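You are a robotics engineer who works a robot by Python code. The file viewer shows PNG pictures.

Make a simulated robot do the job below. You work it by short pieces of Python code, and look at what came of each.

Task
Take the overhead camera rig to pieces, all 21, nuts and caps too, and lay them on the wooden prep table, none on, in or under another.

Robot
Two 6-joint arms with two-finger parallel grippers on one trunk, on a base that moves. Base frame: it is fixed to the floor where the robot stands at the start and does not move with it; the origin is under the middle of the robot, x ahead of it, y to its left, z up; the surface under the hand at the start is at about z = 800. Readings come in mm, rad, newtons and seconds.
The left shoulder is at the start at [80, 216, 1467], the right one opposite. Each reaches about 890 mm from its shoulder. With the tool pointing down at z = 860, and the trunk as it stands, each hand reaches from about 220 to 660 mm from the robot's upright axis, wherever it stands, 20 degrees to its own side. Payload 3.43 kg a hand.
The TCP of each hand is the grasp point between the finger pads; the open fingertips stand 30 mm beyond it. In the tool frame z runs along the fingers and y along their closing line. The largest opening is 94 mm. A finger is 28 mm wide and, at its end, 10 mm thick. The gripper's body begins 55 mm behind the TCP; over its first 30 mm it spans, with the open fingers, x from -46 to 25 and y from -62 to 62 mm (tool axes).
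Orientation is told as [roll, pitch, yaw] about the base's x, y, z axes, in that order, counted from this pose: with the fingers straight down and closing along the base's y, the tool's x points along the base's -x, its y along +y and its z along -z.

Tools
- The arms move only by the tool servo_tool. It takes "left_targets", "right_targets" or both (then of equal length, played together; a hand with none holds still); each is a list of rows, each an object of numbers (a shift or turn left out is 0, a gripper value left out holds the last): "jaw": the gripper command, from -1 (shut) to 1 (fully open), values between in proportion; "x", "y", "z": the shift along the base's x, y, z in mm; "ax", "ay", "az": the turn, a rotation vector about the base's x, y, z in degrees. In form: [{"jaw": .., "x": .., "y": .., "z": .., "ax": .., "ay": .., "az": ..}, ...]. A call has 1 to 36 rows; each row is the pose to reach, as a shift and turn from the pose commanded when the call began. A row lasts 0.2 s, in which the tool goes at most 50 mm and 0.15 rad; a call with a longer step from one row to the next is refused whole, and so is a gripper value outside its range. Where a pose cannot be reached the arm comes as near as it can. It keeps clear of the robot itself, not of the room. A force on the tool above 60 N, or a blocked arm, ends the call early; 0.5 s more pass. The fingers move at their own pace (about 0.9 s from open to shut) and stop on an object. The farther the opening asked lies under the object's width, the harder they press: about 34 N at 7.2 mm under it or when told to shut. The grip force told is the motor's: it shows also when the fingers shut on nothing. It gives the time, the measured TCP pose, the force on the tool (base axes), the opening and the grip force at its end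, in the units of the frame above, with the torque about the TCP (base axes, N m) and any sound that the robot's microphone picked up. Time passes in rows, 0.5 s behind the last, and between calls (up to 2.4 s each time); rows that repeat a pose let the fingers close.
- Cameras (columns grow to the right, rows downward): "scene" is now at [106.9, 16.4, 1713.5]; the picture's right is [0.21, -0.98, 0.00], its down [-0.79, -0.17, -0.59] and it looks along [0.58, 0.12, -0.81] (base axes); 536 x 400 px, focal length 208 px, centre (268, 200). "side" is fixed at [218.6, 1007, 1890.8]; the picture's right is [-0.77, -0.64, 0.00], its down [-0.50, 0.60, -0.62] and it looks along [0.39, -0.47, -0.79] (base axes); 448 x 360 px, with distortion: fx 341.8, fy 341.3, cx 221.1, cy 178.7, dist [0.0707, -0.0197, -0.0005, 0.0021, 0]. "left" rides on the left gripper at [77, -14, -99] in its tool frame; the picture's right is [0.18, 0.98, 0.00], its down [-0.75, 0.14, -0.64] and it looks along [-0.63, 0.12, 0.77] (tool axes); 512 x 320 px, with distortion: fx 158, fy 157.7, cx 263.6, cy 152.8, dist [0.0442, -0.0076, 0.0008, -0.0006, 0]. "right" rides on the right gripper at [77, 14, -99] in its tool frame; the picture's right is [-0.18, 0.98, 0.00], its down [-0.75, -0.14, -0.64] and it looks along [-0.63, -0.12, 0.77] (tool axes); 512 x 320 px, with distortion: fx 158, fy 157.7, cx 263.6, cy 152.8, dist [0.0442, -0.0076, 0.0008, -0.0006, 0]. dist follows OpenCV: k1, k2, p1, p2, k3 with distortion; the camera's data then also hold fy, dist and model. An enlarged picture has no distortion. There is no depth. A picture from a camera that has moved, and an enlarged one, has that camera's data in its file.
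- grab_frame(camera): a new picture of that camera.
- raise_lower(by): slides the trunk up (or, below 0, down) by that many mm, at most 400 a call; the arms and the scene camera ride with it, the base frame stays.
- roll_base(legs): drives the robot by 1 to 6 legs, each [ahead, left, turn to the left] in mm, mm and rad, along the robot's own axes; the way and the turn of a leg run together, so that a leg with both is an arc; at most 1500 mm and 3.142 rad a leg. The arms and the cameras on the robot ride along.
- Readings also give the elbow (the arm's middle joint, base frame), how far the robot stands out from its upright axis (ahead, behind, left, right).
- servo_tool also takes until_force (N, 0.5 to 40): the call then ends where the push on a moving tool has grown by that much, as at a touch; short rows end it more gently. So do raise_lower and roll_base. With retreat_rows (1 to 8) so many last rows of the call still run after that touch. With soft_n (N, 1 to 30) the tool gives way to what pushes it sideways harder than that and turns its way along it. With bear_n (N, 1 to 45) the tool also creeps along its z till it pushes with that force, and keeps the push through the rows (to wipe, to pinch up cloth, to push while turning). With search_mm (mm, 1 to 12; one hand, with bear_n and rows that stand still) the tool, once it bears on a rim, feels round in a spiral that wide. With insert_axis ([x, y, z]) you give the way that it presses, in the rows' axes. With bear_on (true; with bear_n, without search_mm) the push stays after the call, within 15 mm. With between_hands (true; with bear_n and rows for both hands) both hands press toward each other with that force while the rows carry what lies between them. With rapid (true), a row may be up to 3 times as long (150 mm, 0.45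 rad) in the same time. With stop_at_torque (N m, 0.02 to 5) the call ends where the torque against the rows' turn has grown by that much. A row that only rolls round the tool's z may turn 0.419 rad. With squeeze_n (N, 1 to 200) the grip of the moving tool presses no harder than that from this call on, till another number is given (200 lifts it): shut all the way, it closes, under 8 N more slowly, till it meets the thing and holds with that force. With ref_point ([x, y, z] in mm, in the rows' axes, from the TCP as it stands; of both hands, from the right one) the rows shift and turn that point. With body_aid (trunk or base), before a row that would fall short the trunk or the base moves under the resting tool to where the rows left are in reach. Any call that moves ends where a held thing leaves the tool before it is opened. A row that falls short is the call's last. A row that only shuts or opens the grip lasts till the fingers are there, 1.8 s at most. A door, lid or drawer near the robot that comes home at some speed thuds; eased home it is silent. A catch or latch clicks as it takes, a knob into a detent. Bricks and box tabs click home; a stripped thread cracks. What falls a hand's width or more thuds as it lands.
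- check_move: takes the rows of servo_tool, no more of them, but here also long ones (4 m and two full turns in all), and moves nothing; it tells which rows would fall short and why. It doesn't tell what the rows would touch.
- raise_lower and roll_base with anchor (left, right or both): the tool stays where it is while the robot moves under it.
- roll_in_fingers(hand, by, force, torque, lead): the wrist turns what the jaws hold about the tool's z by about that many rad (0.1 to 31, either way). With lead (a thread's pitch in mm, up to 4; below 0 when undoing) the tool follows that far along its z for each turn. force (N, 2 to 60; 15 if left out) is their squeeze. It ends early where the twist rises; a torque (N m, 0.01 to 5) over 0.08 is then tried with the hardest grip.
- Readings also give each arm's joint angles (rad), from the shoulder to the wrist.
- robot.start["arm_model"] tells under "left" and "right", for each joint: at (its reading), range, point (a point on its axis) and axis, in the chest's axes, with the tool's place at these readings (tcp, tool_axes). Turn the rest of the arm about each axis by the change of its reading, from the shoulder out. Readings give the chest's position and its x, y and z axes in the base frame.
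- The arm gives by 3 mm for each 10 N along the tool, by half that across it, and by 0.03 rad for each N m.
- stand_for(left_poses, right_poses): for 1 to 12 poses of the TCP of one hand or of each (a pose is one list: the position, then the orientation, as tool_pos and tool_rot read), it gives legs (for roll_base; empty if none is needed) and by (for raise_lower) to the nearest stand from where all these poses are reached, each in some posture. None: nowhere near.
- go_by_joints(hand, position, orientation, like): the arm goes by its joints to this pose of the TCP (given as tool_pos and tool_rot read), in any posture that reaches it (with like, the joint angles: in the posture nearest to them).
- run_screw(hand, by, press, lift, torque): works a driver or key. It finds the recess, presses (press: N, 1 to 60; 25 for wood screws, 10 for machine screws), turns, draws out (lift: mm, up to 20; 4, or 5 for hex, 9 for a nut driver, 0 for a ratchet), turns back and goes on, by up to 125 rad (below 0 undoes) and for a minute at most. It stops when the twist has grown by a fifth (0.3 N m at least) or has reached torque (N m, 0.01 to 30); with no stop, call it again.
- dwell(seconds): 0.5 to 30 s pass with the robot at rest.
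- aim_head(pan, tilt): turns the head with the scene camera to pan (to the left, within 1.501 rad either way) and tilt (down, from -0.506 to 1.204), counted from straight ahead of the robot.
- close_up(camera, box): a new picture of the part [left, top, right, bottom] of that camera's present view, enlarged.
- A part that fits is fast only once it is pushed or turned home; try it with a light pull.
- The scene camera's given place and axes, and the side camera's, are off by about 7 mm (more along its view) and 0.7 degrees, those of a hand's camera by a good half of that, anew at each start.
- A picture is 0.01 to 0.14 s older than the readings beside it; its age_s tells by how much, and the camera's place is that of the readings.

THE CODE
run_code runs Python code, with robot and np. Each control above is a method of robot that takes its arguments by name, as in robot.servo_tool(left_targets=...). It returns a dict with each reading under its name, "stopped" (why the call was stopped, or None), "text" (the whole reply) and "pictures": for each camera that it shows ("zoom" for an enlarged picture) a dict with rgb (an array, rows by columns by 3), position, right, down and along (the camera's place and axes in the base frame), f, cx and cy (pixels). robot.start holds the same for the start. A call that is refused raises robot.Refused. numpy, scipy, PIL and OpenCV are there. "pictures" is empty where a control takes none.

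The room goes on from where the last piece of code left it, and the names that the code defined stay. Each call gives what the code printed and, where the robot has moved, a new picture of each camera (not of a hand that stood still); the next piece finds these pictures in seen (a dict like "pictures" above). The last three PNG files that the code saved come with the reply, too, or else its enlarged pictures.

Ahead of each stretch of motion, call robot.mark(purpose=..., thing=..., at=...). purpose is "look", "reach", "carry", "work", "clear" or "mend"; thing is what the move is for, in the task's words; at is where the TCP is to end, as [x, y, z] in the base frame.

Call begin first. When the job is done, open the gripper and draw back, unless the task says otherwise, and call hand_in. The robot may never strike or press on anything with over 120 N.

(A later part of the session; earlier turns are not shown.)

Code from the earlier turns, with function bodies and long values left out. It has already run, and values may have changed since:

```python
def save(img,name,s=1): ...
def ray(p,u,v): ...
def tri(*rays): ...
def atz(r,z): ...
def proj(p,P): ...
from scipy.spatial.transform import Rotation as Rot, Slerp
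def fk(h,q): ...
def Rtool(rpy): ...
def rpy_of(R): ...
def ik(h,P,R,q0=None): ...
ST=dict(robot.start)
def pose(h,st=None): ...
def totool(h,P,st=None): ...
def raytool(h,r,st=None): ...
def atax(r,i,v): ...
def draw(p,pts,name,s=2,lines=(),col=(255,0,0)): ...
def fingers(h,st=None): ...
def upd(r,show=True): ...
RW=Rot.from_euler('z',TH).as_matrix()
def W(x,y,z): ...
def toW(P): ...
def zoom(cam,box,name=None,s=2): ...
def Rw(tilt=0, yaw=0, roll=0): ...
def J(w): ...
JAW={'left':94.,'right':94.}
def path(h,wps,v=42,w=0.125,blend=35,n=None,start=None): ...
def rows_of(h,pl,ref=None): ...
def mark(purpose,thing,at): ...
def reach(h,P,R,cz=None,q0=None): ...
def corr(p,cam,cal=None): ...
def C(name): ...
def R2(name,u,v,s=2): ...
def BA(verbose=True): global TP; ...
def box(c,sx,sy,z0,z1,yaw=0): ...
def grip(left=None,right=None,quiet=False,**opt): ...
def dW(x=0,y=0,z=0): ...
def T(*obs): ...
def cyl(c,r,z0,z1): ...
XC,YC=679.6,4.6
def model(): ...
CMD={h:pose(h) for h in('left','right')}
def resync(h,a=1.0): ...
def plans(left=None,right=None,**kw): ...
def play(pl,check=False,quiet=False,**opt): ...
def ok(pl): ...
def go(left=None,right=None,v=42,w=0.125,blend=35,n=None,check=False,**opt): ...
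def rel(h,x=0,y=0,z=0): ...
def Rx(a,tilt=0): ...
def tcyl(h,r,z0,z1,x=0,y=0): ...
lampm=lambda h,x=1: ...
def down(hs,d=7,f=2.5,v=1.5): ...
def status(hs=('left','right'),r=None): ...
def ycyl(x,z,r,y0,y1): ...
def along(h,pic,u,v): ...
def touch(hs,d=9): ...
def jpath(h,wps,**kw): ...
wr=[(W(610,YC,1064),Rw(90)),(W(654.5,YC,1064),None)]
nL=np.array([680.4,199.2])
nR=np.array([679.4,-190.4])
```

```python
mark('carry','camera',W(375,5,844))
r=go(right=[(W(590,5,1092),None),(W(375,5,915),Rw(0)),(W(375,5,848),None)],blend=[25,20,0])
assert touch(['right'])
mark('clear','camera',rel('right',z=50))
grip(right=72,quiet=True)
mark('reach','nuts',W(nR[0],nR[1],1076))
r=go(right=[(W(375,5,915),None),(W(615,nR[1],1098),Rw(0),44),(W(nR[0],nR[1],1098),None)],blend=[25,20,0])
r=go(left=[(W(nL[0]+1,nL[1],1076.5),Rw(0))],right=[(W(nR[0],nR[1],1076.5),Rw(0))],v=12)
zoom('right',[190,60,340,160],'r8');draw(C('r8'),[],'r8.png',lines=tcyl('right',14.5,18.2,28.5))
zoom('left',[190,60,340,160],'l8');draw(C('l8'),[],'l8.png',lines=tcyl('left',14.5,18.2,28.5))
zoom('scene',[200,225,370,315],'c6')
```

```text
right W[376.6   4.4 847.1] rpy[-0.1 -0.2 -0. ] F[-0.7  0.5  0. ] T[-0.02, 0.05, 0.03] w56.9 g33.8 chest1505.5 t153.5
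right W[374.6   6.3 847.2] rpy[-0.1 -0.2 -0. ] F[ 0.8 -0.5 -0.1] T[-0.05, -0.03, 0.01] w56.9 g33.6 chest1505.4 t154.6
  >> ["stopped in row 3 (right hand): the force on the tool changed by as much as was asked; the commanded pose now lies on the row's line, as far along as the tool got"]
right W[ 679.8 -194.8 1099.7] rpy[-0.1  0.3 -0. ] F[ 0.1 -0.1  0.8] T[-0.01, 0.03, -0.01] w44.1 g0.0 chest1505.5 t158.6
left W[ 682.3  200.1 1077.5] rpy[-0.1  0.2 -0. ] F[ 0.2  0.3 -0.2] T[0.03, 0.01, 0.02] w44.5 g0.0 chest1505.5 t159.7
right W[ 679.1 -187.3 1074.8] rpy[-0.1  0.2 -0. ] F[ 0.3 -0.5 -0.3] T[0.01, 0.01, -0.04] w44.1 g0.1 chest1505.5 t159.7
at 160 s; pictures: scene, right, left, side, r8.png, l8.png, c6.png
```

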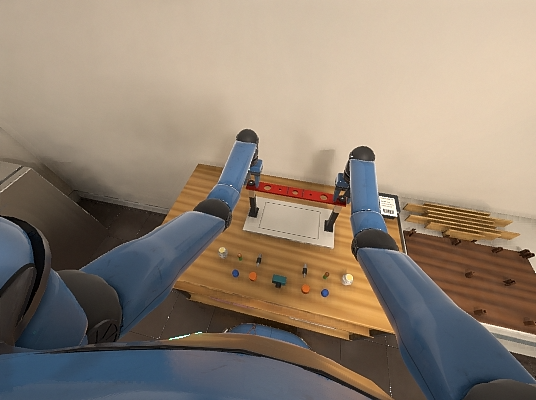

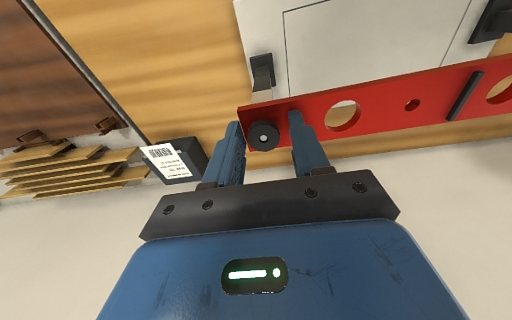

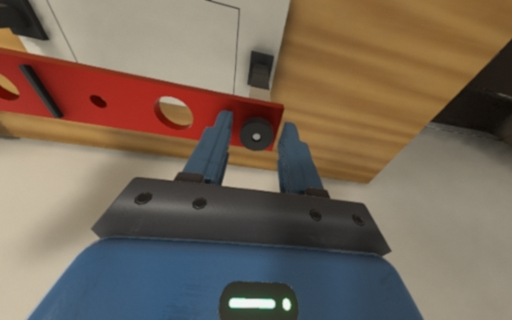

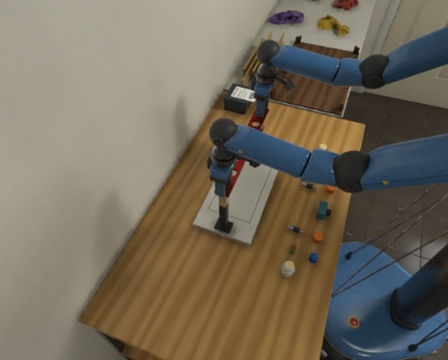

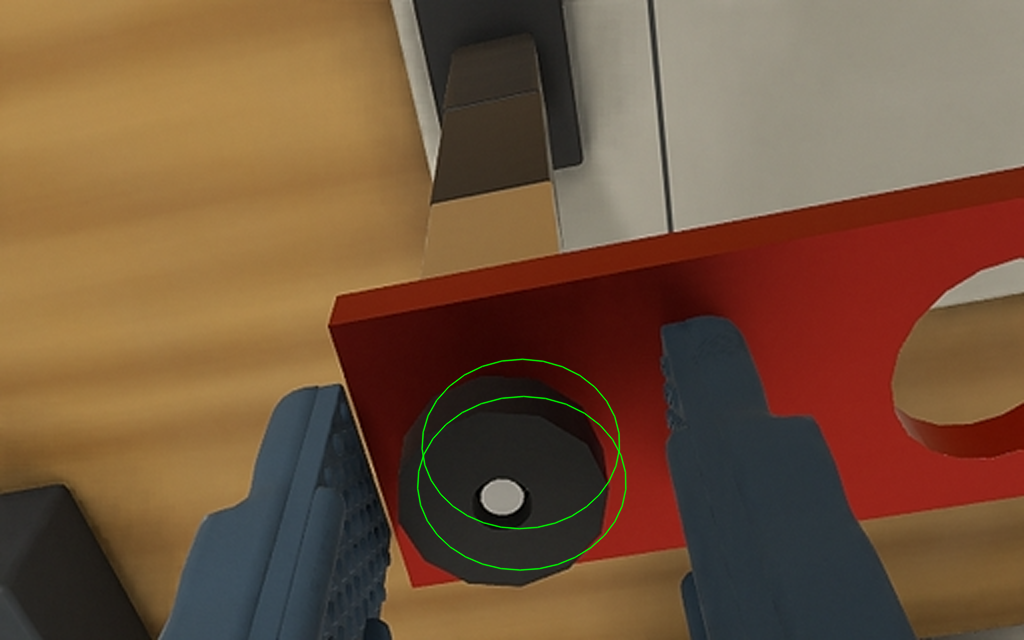

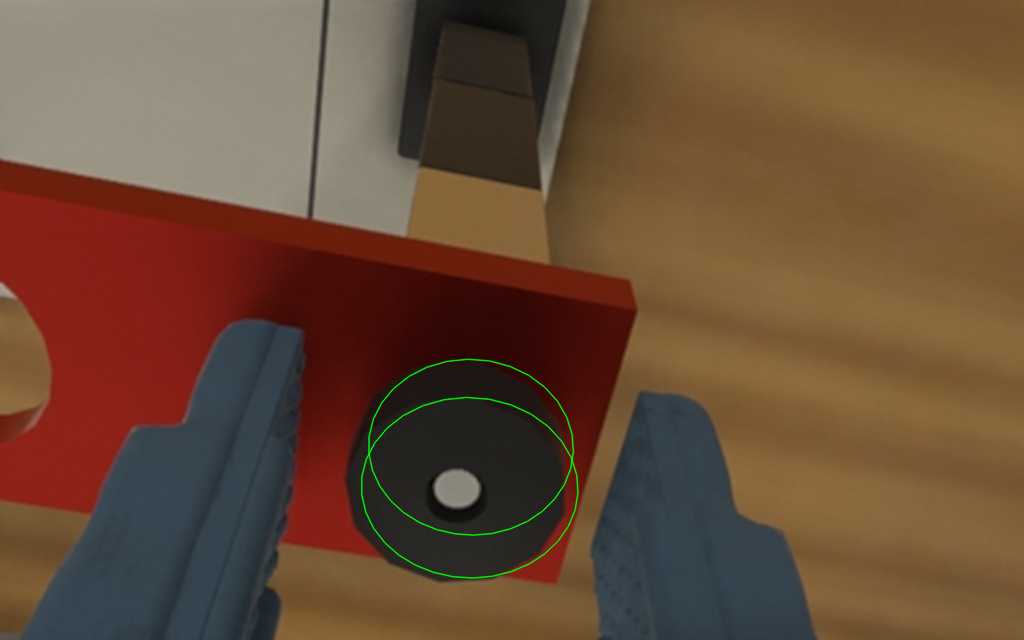

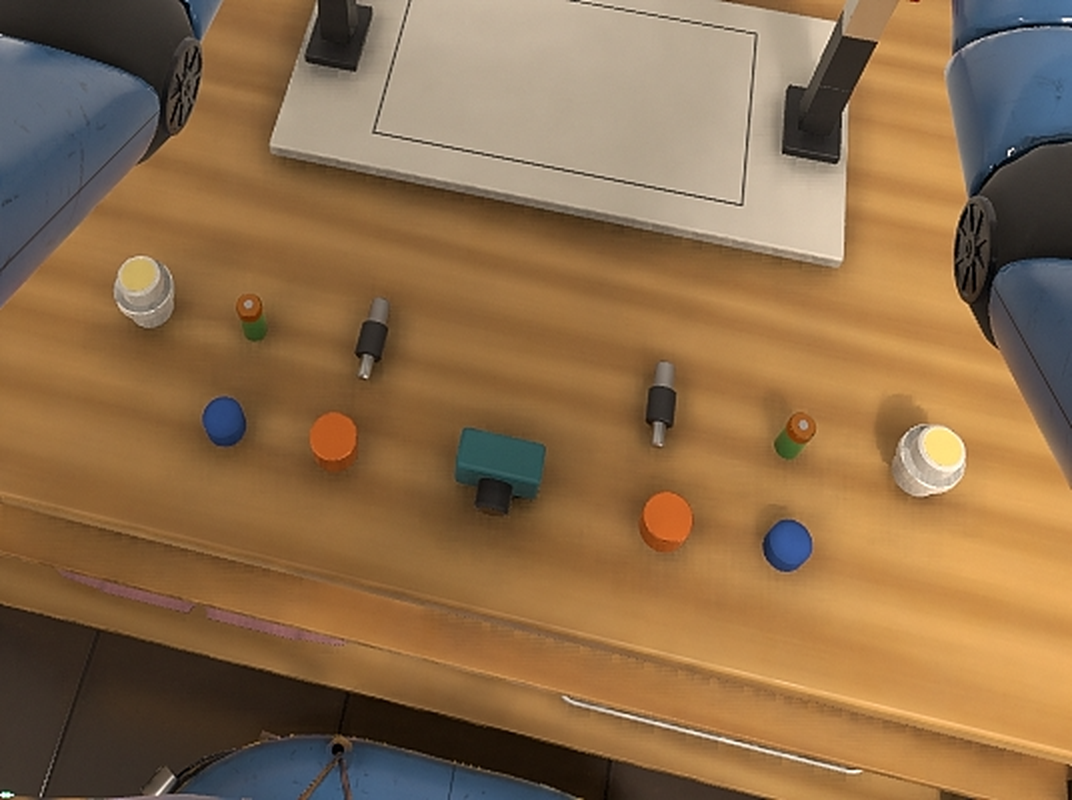

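```python
eR=atax(raytool('right',R2('r8',503,502)),2,17.0); eL=atax(raytool('left',R2('l8',457,494)),2,18.6); print(eR,eL)
r=go(left=[(rel('left',-0.5*eL[0],eL[1],-0.3),Rw(0),38)],right=[(rel('right',-0.7*eR[0],eR[1],1),Rw(0),38)],n=2)
mark('work','right nut',CMD['right'][0])
r=upd(robot.roll_in_fingers(hand='right',by=-6.28,force=20,lead=-2),True)
zoom('side',[240,85,290,130],'c7');zoom('right',[190,60,340,160],'r8');zoom('scene',[320,175,365,210],'c6')
```

```text
[-0.9 -2.8 17. ] [-0.7 -1.6 18.6]
left W[ 680.8  198.6 1076.1] rpy[-0.1  0.2 -0. ] F[-0.3  0.1  0.7] T[-0.01, -0.01, 0.0] w37.6 g0.1 chest1505.5 t160.6
right W[ 679.1 -190.5 1075.6] rpy[ 0.1 -0.2  0. ] F[0.2 0.3 0.2] T[-0.0, 0.02, -0.01] w38.1 g0.0 chest1505.5 t160.6
t: 185.6
left_tool_pos: [616.7, 519.3, 1076.1]
left_tool_rot: [-0.002, 0.003, 0.319]
left_wrist_force: [0.1, 0.2, -0.4]
left_mean force: [0.22, -0.12, -0.33]
left_wrist_torque: [-0.01, -0.01, -0.01]
left_gripper_width: 37.6
left_grip_force: 0.1
left_joint angles: [-0.023, 0.782, 0.0, 0.925, 0.002, -1.71, 0.023]
left_elbow: [310.2, 425.9, 1275.8]
right_tool_pos: [737.7, 149.5, 1078.0]
right_tool_rot: [0.012, -0.003, 0.313]
right_wrist_force: [-0.7, 0.2, -0.2]
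right_mean force: [0.08, -0.11, -1.5]
right_wrist_torque: [-0.02, 0.0, 0.0]
right_gripper_width: 45.1
right_grip_force: 0.0
right_joint angles: [-0.042, 0.773, 0.0, 0.949, 0.012, -1.717, 0.052]
right_elbow: [438.6, 34.3, 1270.7]
trunk travel left (down, up): [-837.0, 3.0]
robot x, y, heading: [30.8, 115.8, 0.32]
stands out: [727.0, 393.0, 344.0, 373.0]
chest position: [32.9, 114.3, 1505.5]
chest axes: [[0.9495, 0.3137, -0.0002], [-0.3137, 0.9495, -0.0001], [0.0001, 0.0002, 1.0]]
head pan, tilt: [0.209, 0.939]
fingers rolled: -6.283
strokes: 4
at 186 s; pictures: scene, right, left, side, c7.png, r8.png, c6.png
```

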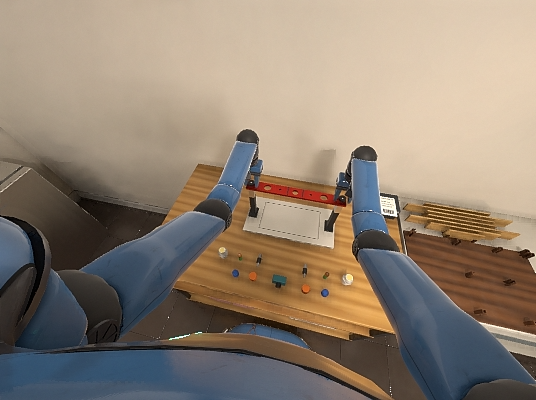

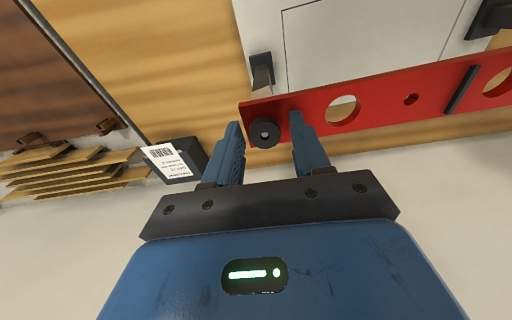

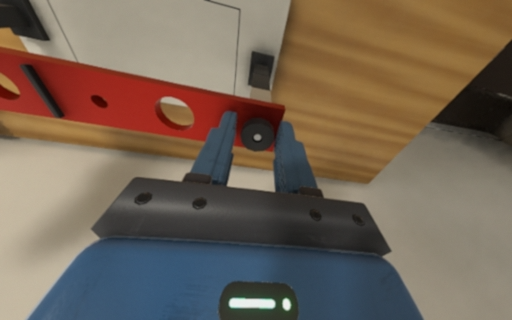

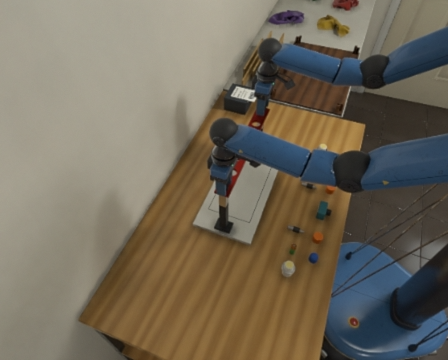

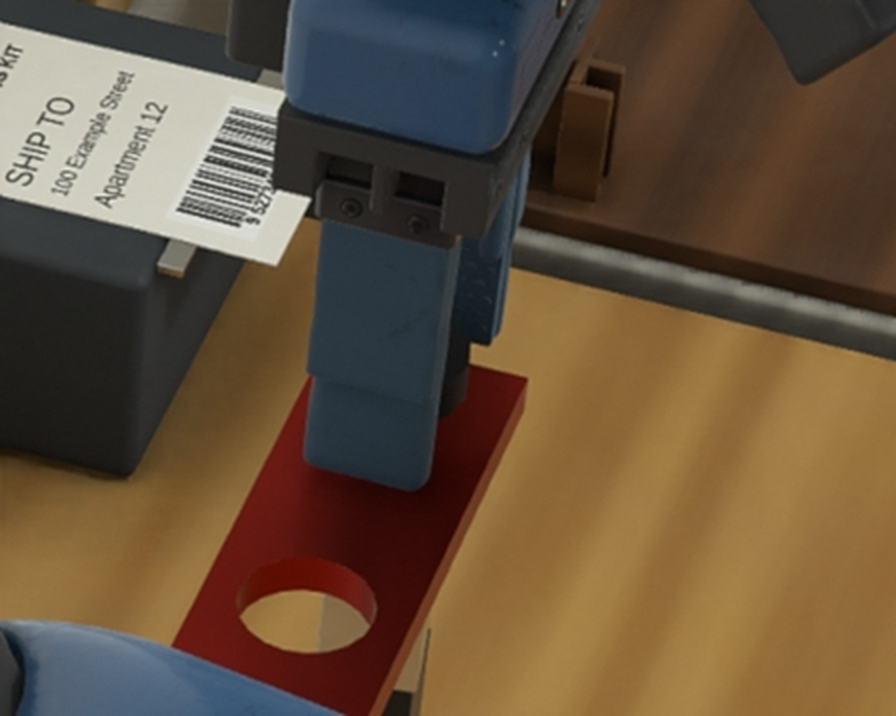

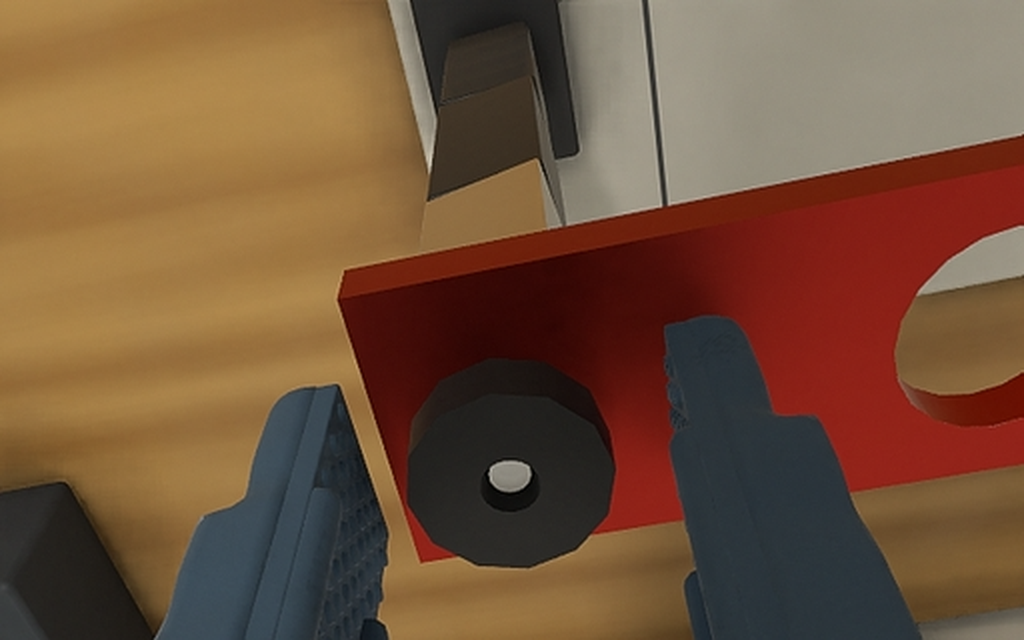

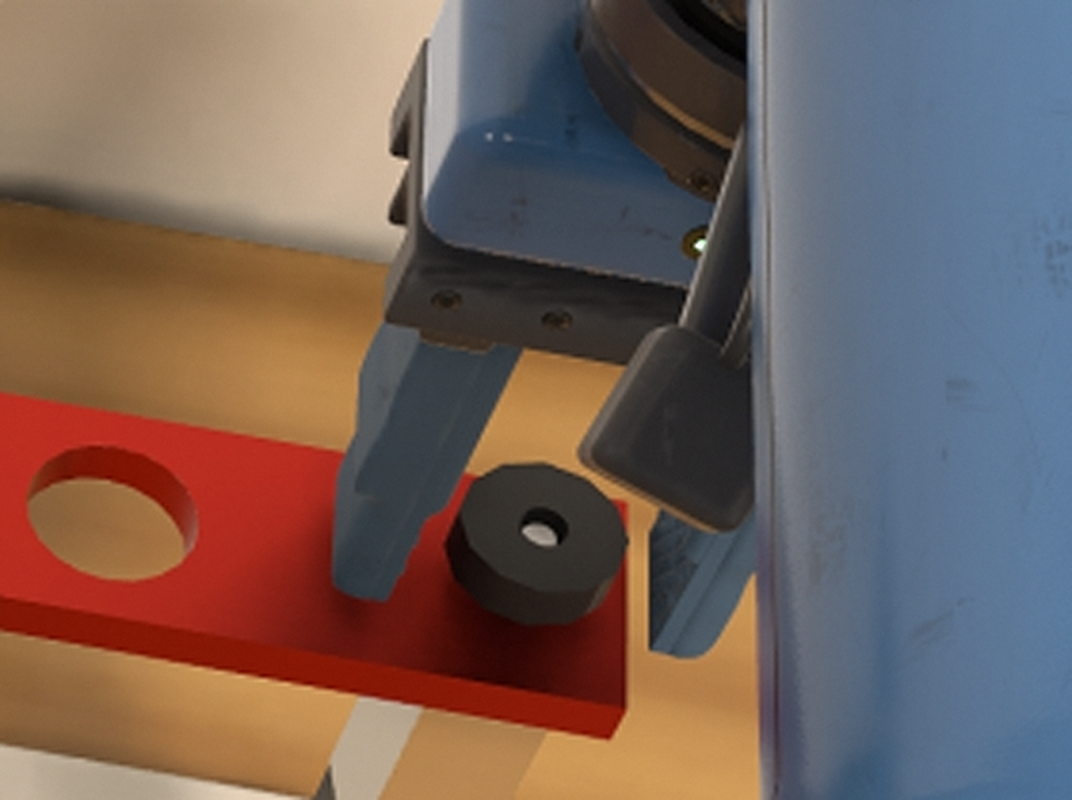

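```python
r=upd(robot.roll_in_fingers(hand='right',by=-18.85,force=20,lead=-2),False); resync('right'); status(['right'],r)
zoom('side',[240,85,290,130],'c7');zoom('right',[190,60,340,160],'r8');zoom('scene',[320,175,365,210],'c6')
```

```text
right W[ 679.9 -192.6 1084.3] rpy[ 1.3 -0.5 -0. ] F[-0.3 -0.3  0. ] T[-0.02, -0.02, 0.03] w45.1 g0.0 chest1505.5 t238.5
  >> ['fingers rolled: -18.85', 'strokes: 8']
at 238 s; pictures: scene, right, side, c7.png, r8.png, c6.png
```

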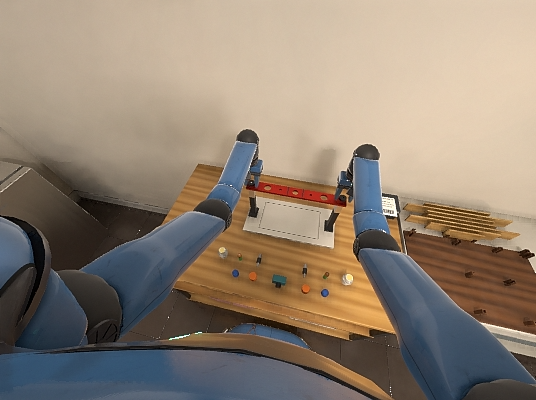

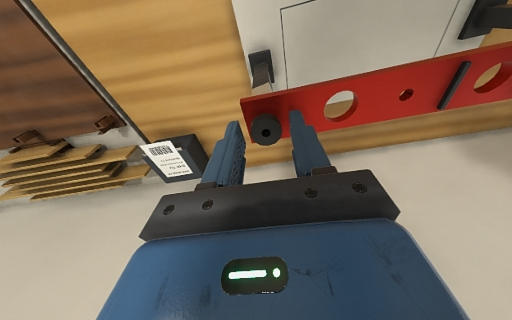

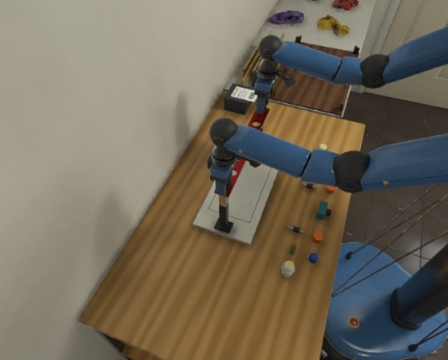

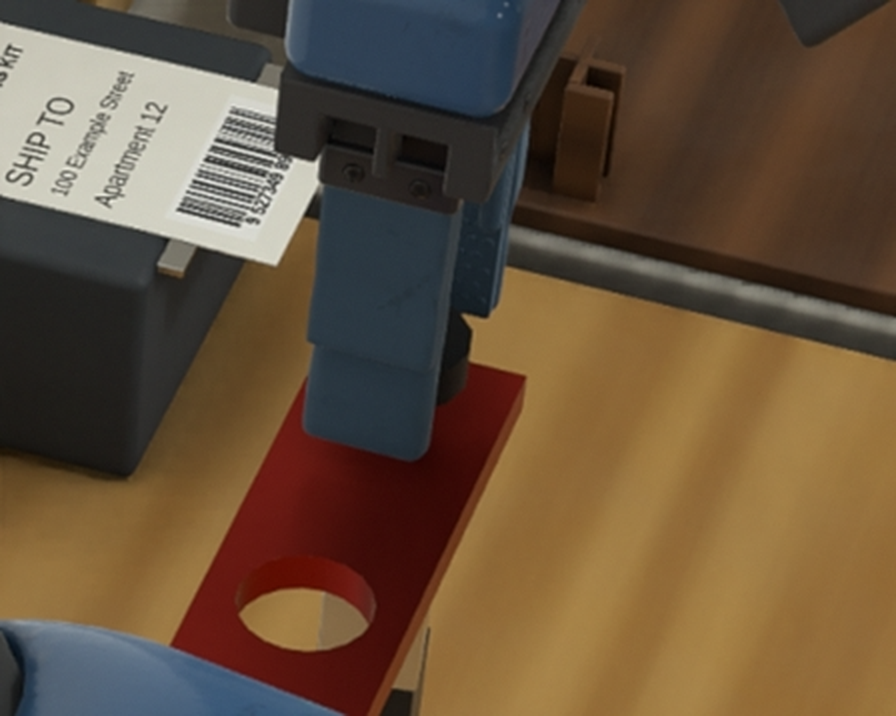

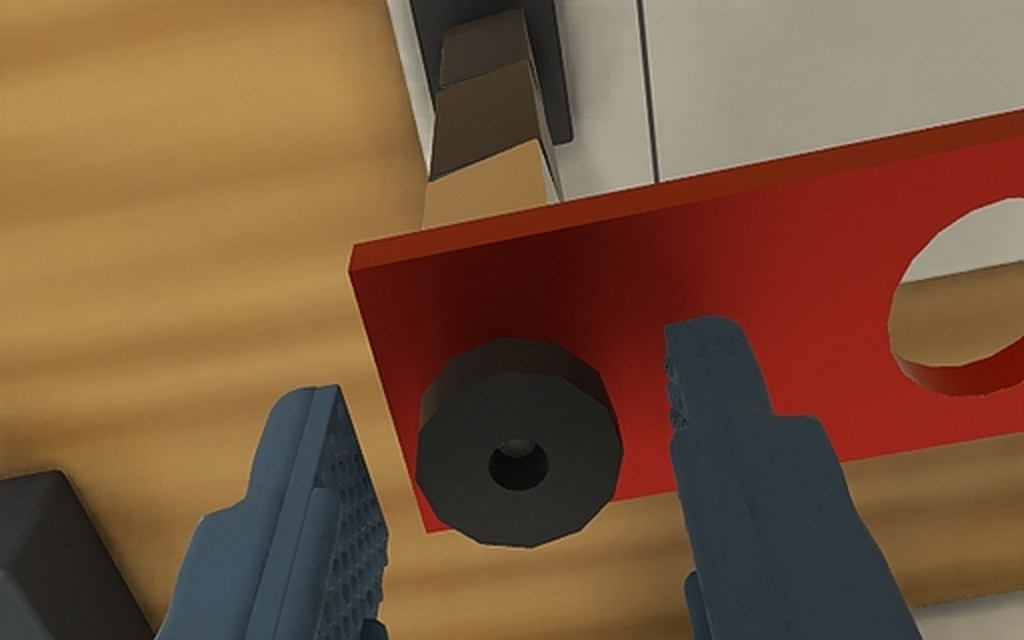

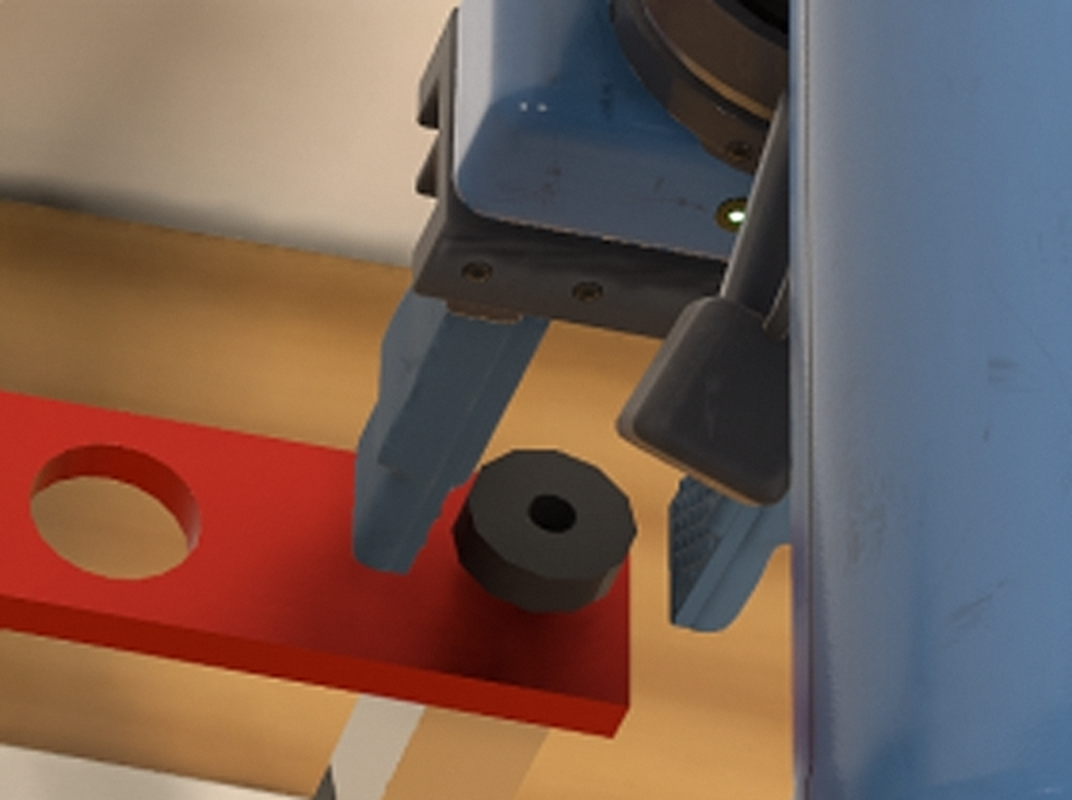

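```python
def rayW(r): return toW(r[0]),RW.T@r[1]
print('corner scene',atax(rayW(R2('c6',629,703)),2,1043),'hand',atax(rayW(R2('r8',349,271)),2,1043))
for pic,c,nu in (('c6',(629,703),(552,513)),('r8',(349,271),(519,465))):
    cx=atax(rayW(R2(pic,*c)),2,1043)[0]+23.7
    print(pic,atax(rayW(R2(pic,*nu)),0,cx))
zoom('left',[0,20,100,110],'l8')
print(ST['right_joint angles'],ST['left_joint angles'])
```

```text
corner scene [ 655.  -210.3 1043. ] hand [ 654.3 -210.7 1043. ]
c6 [ 678.7 -190.9 1063.3]
r8 [ 678.  -191.2 1064. ]
[-0.035, 0.775, 0.0, 0.965, 0.024, -1.731, 0.042] [-0.023, 0.782, 0.0, 0.925, 0.002, -1.71, 0.023]
at 238 s; pictures: l8.png
```

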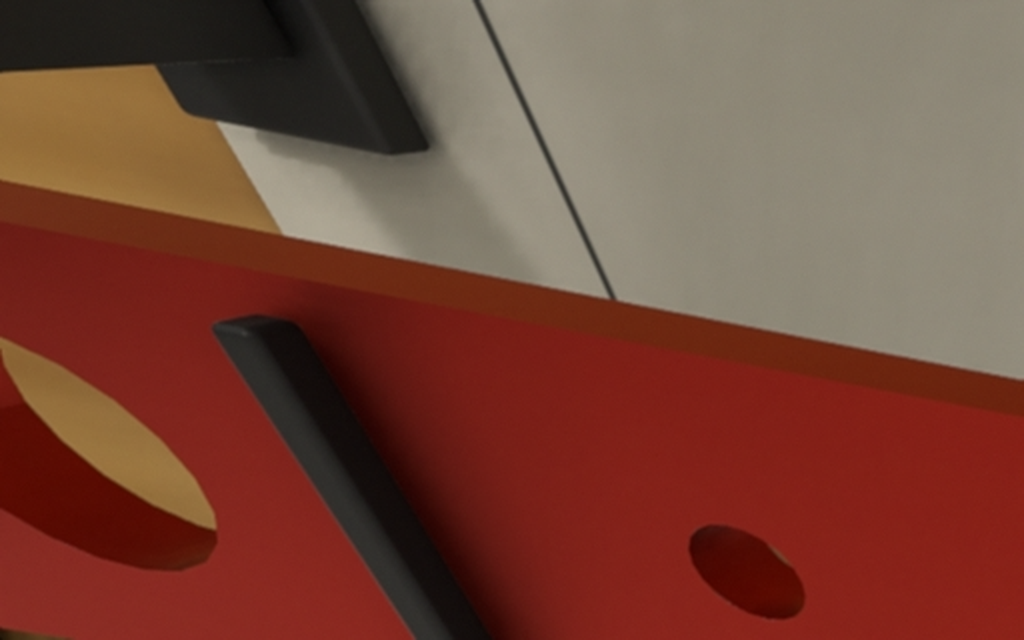

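```python
ROLL={'left':0.,'right':0.}
def rollrows(h,to,dz=0,jaw=None,N=None,P=None,extra=0,still=0):
    a0=ROLL[h]; N=N or int(np.ceil(abs(to-a0)/23.0))+1
    k=np.arange(N); pr=np.minimum(1,np.minimum((k+1)/2,(N-k)/2)); s=np.cumsum(pr)/pr.sum()
    p0,Rc=CMD[h]; p1=(p0 if P is None else P)+[0,0,dz]; wd=JAW[h] if jaw is None else jaw
    out=[(p0+(p1-p0)*u,Rot.from_euler('z',(to-a0)*u,degrees=True).as_matrix()@Rc,wd) for u in s]
    if extra: out[-1]=(p1+[0,0,extra],out[-1][1],wd)
    return out+[out[-1]]*still
def rawplay(pl,**opt):
    r=robot.servo_tool(**{h+'_targets':rows_of(h,p,CMD[h]) for h,p in pl.items()},**opt); upd(r,False)
    for h,p in pl.items():
        CMD[h]=p[-1][:2]; JAW[h]=p[-1][2]
        if r['stopped']: resync(h)
    if r['stopped']: status(list(pl),r)
    return r
mark('work','nuts',W(679,-190.7,1081))
r=go(right=[(W(679.2,-190.7,1081.3),Rw(0),38)],n=2)
pl={h:rollrows(h,-160) for h in ROLL}
print(ok(pl),ok({h:rollrows(h,160) for h in ROLL}))
```

```text
right W[ 679.4 -189.2 1082.5] rpy[ 0.5 -0.2 -0.1] F[-0.2  0.3 -0.2] T[-0.03, -0.02, 0.02] w38.1 g0.2 chest1505.5 t239.7
True True
at 240 s; pictures: scene, right, side
```

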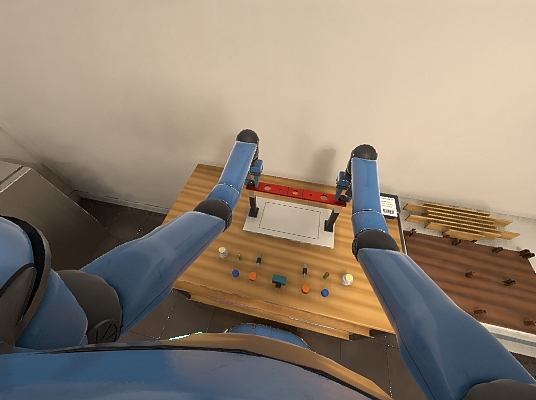

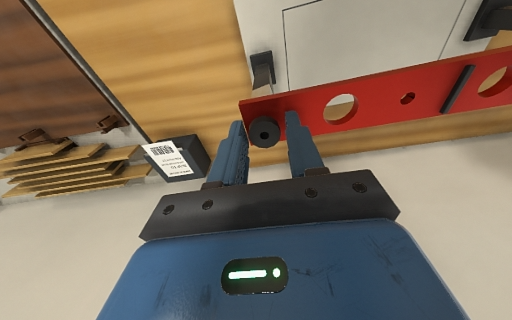

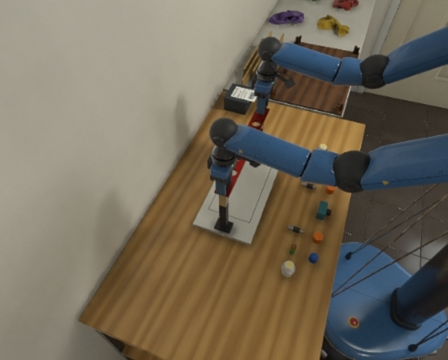

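```python
EX=1.5
def back(hs,dz=0,shift={}):
    r=rawplay({h:rollrows(h,-160,dz=dz,P=CMD[h][0]+dW(*shift.get(h,(0,0)))) for h in hs})
    assert not r['stopped']
    for h in hs: ROLL[h]=-160
def stroke(hs):
    grip(**{h:24.5 for h in hs},quiet=True)
    r=rawplay({h:rollrows(h,160,dz=1.11,extra=EX,still=2) for h in hs})
    assert not r['stopped']
    for h in hs: ROLL[h]=160
    F={h:RW.T@np.array(r.get(h+'_mean force',r[h+'_wrist_force'])) for h in hs}
    for h in hs: print(h,'F',F[h],'pos',toW(pose(h)[0]),'w',ST[h+'_gripper_width'],'g',ST[h+'_grip_force'],'Tz',ST[h+'_wrist_torque'][2],ST['t'],[l for l in r['text'].split('\n') if 'heard' in l])
    return F
back(['left','right'],shift={'right':(0,-1.0)})
F=stroke(['left','right'])
zoom('left',[190,60,340,160],'l8');zoom('right',[190,60,340,160],'r8');zoom('side',[200,160,260,240],'c7')
```

```text
left F [-0.   0.2 -2.7] pos [ 682.1  198.9 1077.7] w 28.7 g 19.5 Tz 0.02 247.0 []
right F [ 0.2  0.4 -0. ] pos [ 678.7 -192.3 1084.9] w 28.8 g 20.3 Tz -0.02 247.0 []
at 247 s; pictures: scene, right, left, side, l8.png, r8.png, c7.png
```

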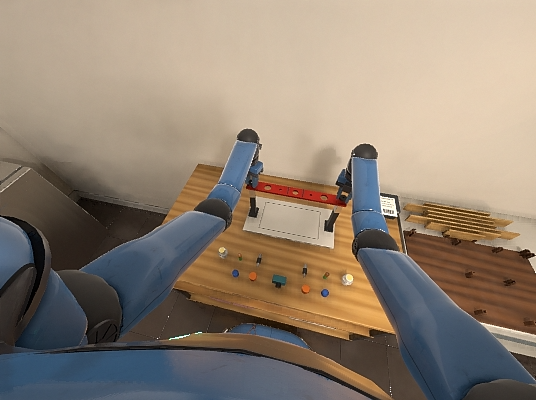

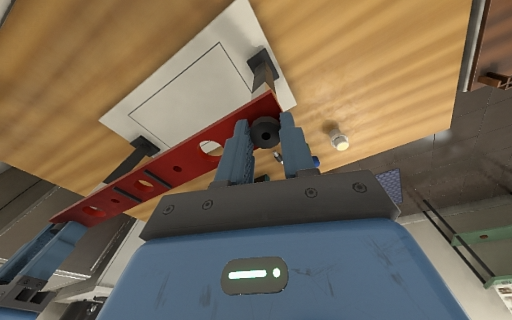

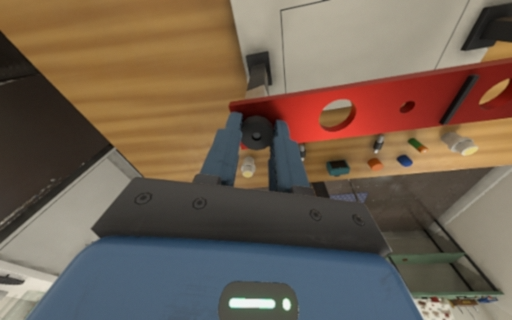

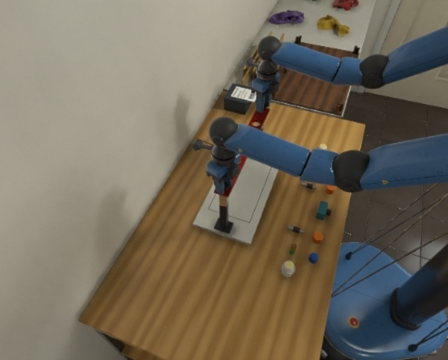

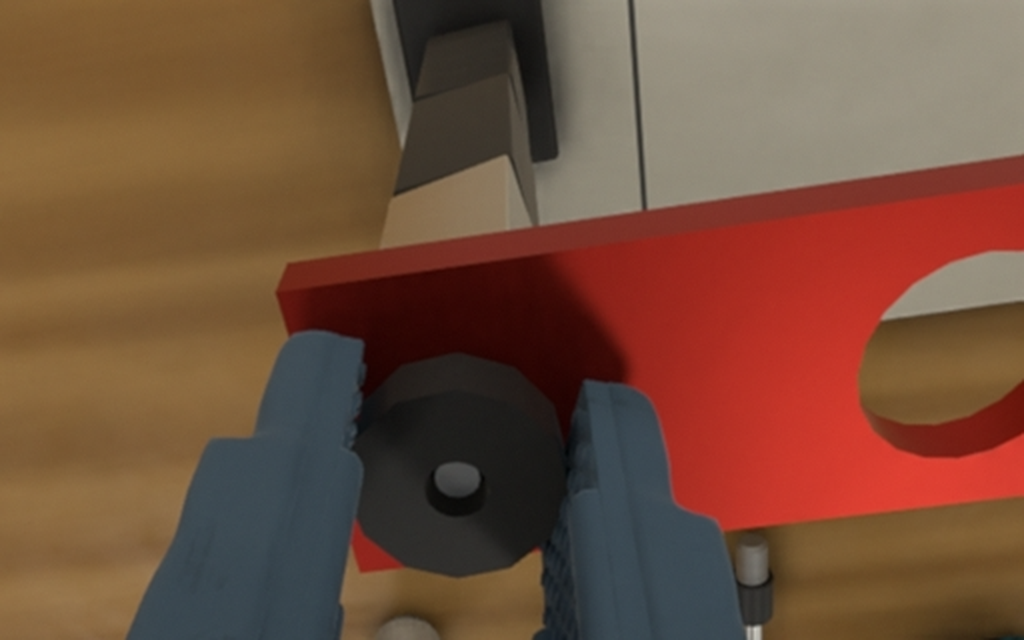

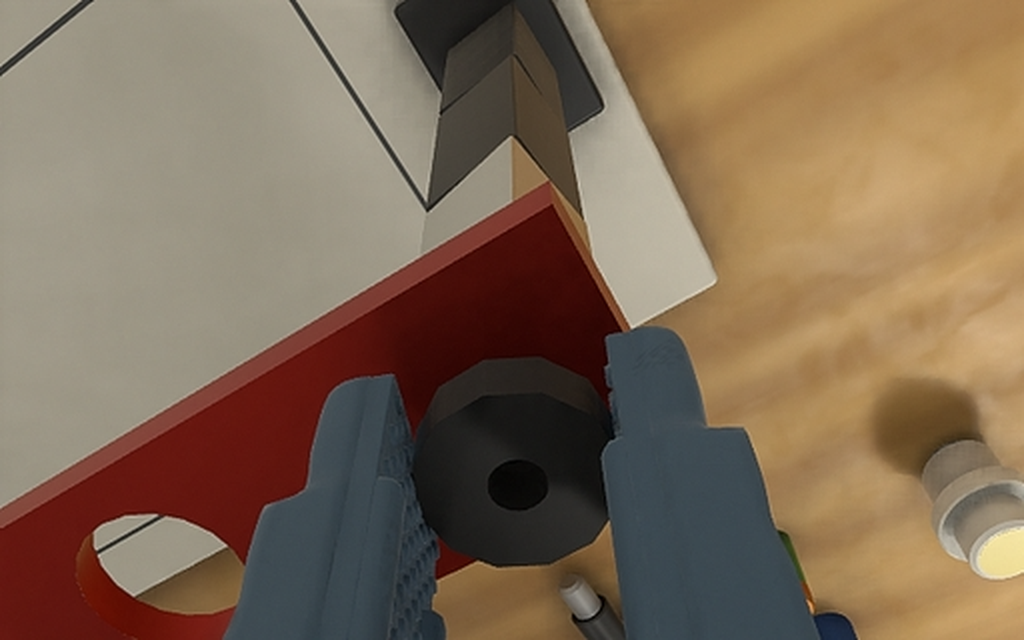

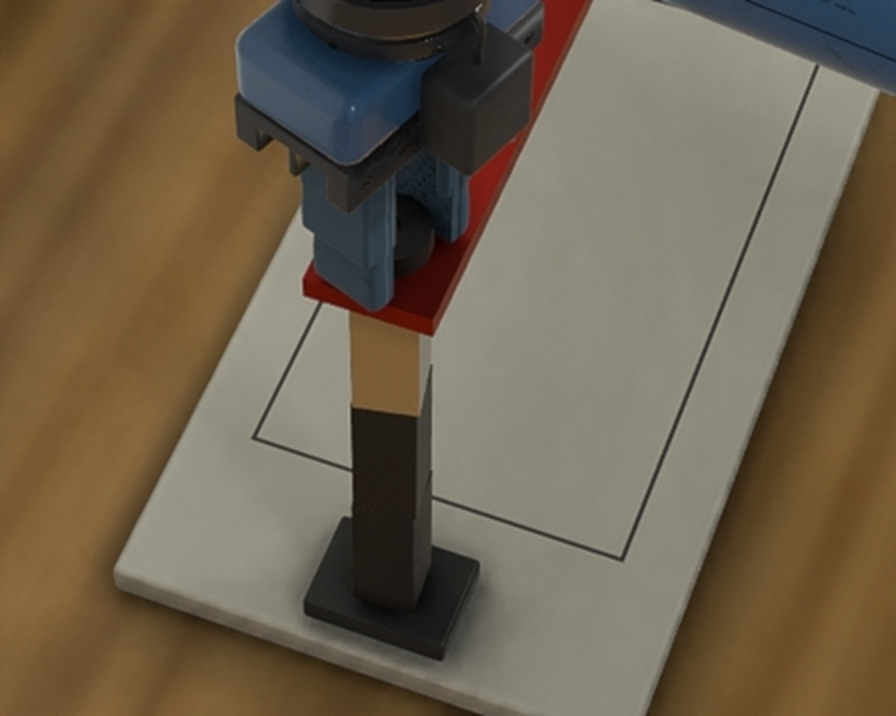

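```python
zR=CMD['right'][0].copy()
mark('work','right nut',rel('right',z=14))
r=go(right=[(rel('right',z=14),None)],v=2,until_force=4)
zoom('right',[190,60,340,160],'r8');zoom('scene',[320,175,365,210],'c6')
```

```text
right W[ 679.6 -190.4 1096.4] rpy[  0.2  -0.3 160. ] F[ 0.3 -1.3 -0.2] T[0.01, 0.01, 0.01] w28.8 g20.0 chest1505.7 t249.3
at 249 s; pictures: scene, right, side, r8.png, c6.png
```

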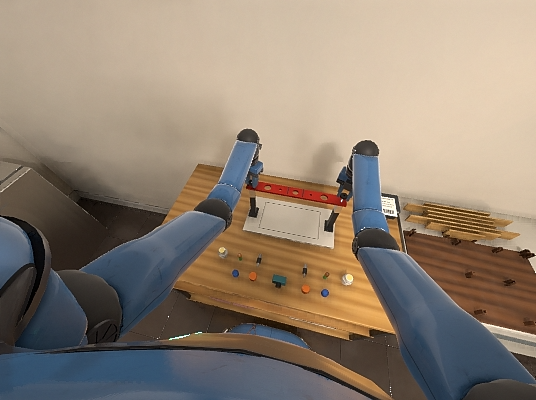

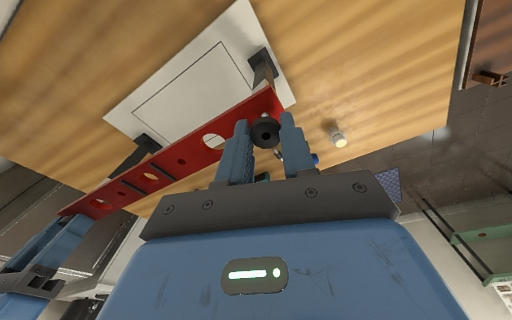

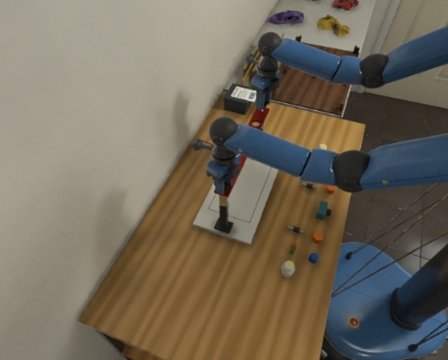

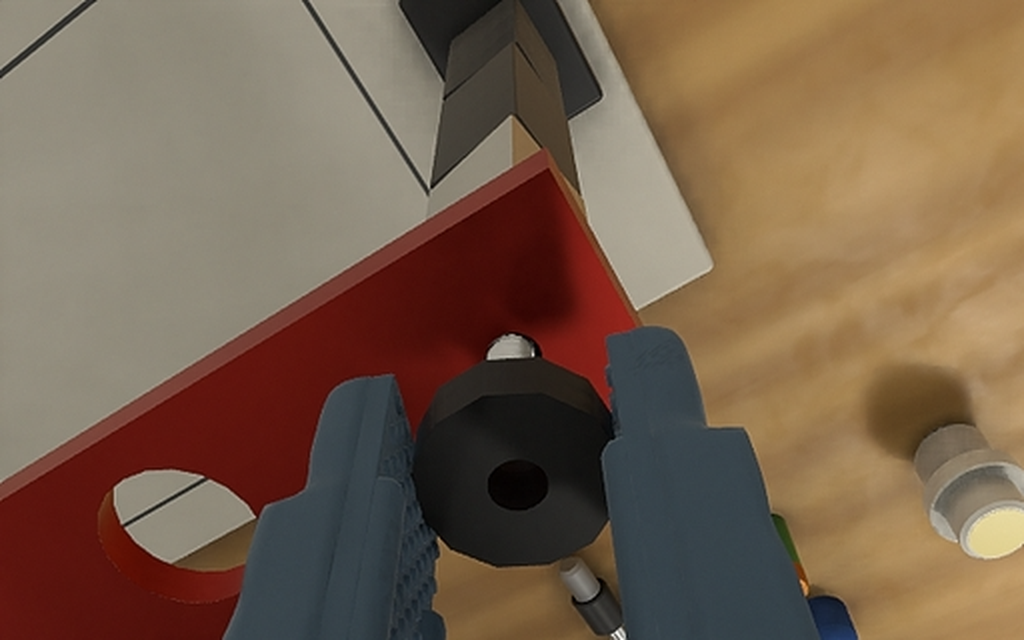

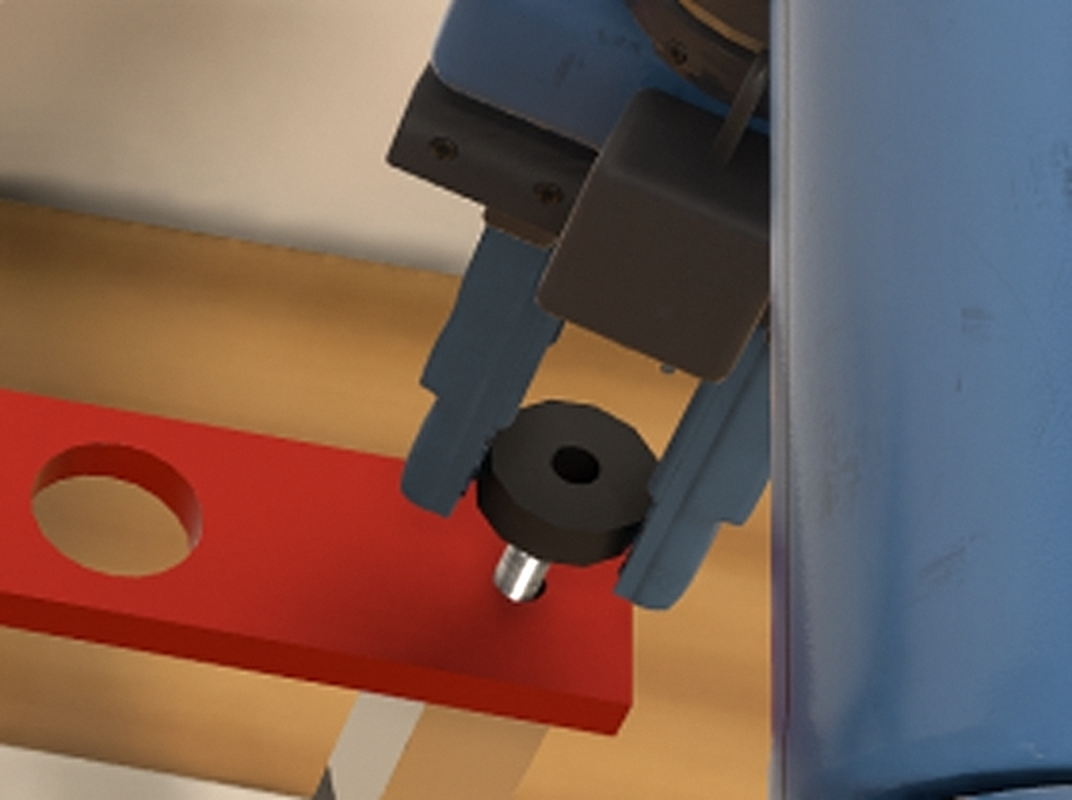

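```python
grip(left=38,quiet=True)
mark('carry','right nut',W(360,-272,833))
pr=path('right',[(rel('right',z=6),None),(W(600,-205,1095),Rw(0,0,135)),(W(360,-272,940),Rw(0,0,30)),(W(360,-272,837.5),Rw(0,0,10))],start=CMD['right'],blend=[3,30,40,0])
assert ok({'right':pr}); print(len(pr))
pL_=rollrows('left',-160,dz=-EX); pL_+= [pL_[-1]]*(len(pr)-len(pL_))
r=rawplay({'left':pL_,'right':pr}); ROLL['left']=-160; resync('right',.4); status(r=r)
assert not r['stopped']
assert touch(['right'])
grip(left=24.5,right=42,quiet=True)
mark('work','left nut',CMD['left'][0])
pr=path('right',[(W(360,-272,925),Rw(0,0,15)),(W(600,-160,1090),Rw(0,0,90),66)],start=CMD['right'],blend=20)
assert ok({'right':pr})
pL_=rollrows('left',160,dz=1.11,extra=EX,still=2); N=max(len(pr)+2,len(pL_)); pL_+=[pL_[-1]]*(N-len(pL_)); pr+=[pr[-1]]*(N-len(pr))
r=rawplay({'left':pL_,'right':pr}); ROLL['left']=160; resync('right',.4); status(r=r); print(r.get('left_mean force'))
zoom('left',[190,60,340,160],'l8');zoom('scene',[200,225,370,315],'c6')
```

```text
23
left W[ 680.5  199.6 1077.1] rpy[   0.1   -0.1 -159.9] F[-0.1 -0.8 -0.5] T[0.0, 0.0, 0.0] w37.5 g0.0 chest1505.2 t255.1
right W[ 357.4 -268.6  837.9] rpy[-0.1 -0.2  9.9] F[-0.6 -0.4 -0.4] T[-0.0, -0.01, 0.01] w28.8 g19.9 chest1505.2 t255.1
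right W[ 359.5 -271.7  833.2] rpy[ 0.1 -0.2 10.1] F[-0.3  0.6  1.7] T[0.01, 0.05, -0.02] w28.8 g20.5 chest1505.1 t256.8
  >> ["stopped in row 6 (right hand): the force on the tool changed by as much as was asked; the commanded pose now lies on the row's line, as far along as the tool got"]
left W[ 680.5  198.1 1078.3] rpy[  0.2  -0.2 159.9] F[ 0.  -0.6 -3.3] T[0.0, -0.05, -0.03] w29.1 g19.8 chest1505.4 t262.3
right W[ 601.6 -160.6 1089.8] rpy[ 0.1  0.2 89.9] F[-0.1 -0.3 -1.2] T[0.02, 0.03, -0.01] w65.8 g0.0 chest1505.4 t262.3
[0.46, -0.04, -2.98]
at 262 s; pictures: scene, right, side, l8.png, c6.png
```

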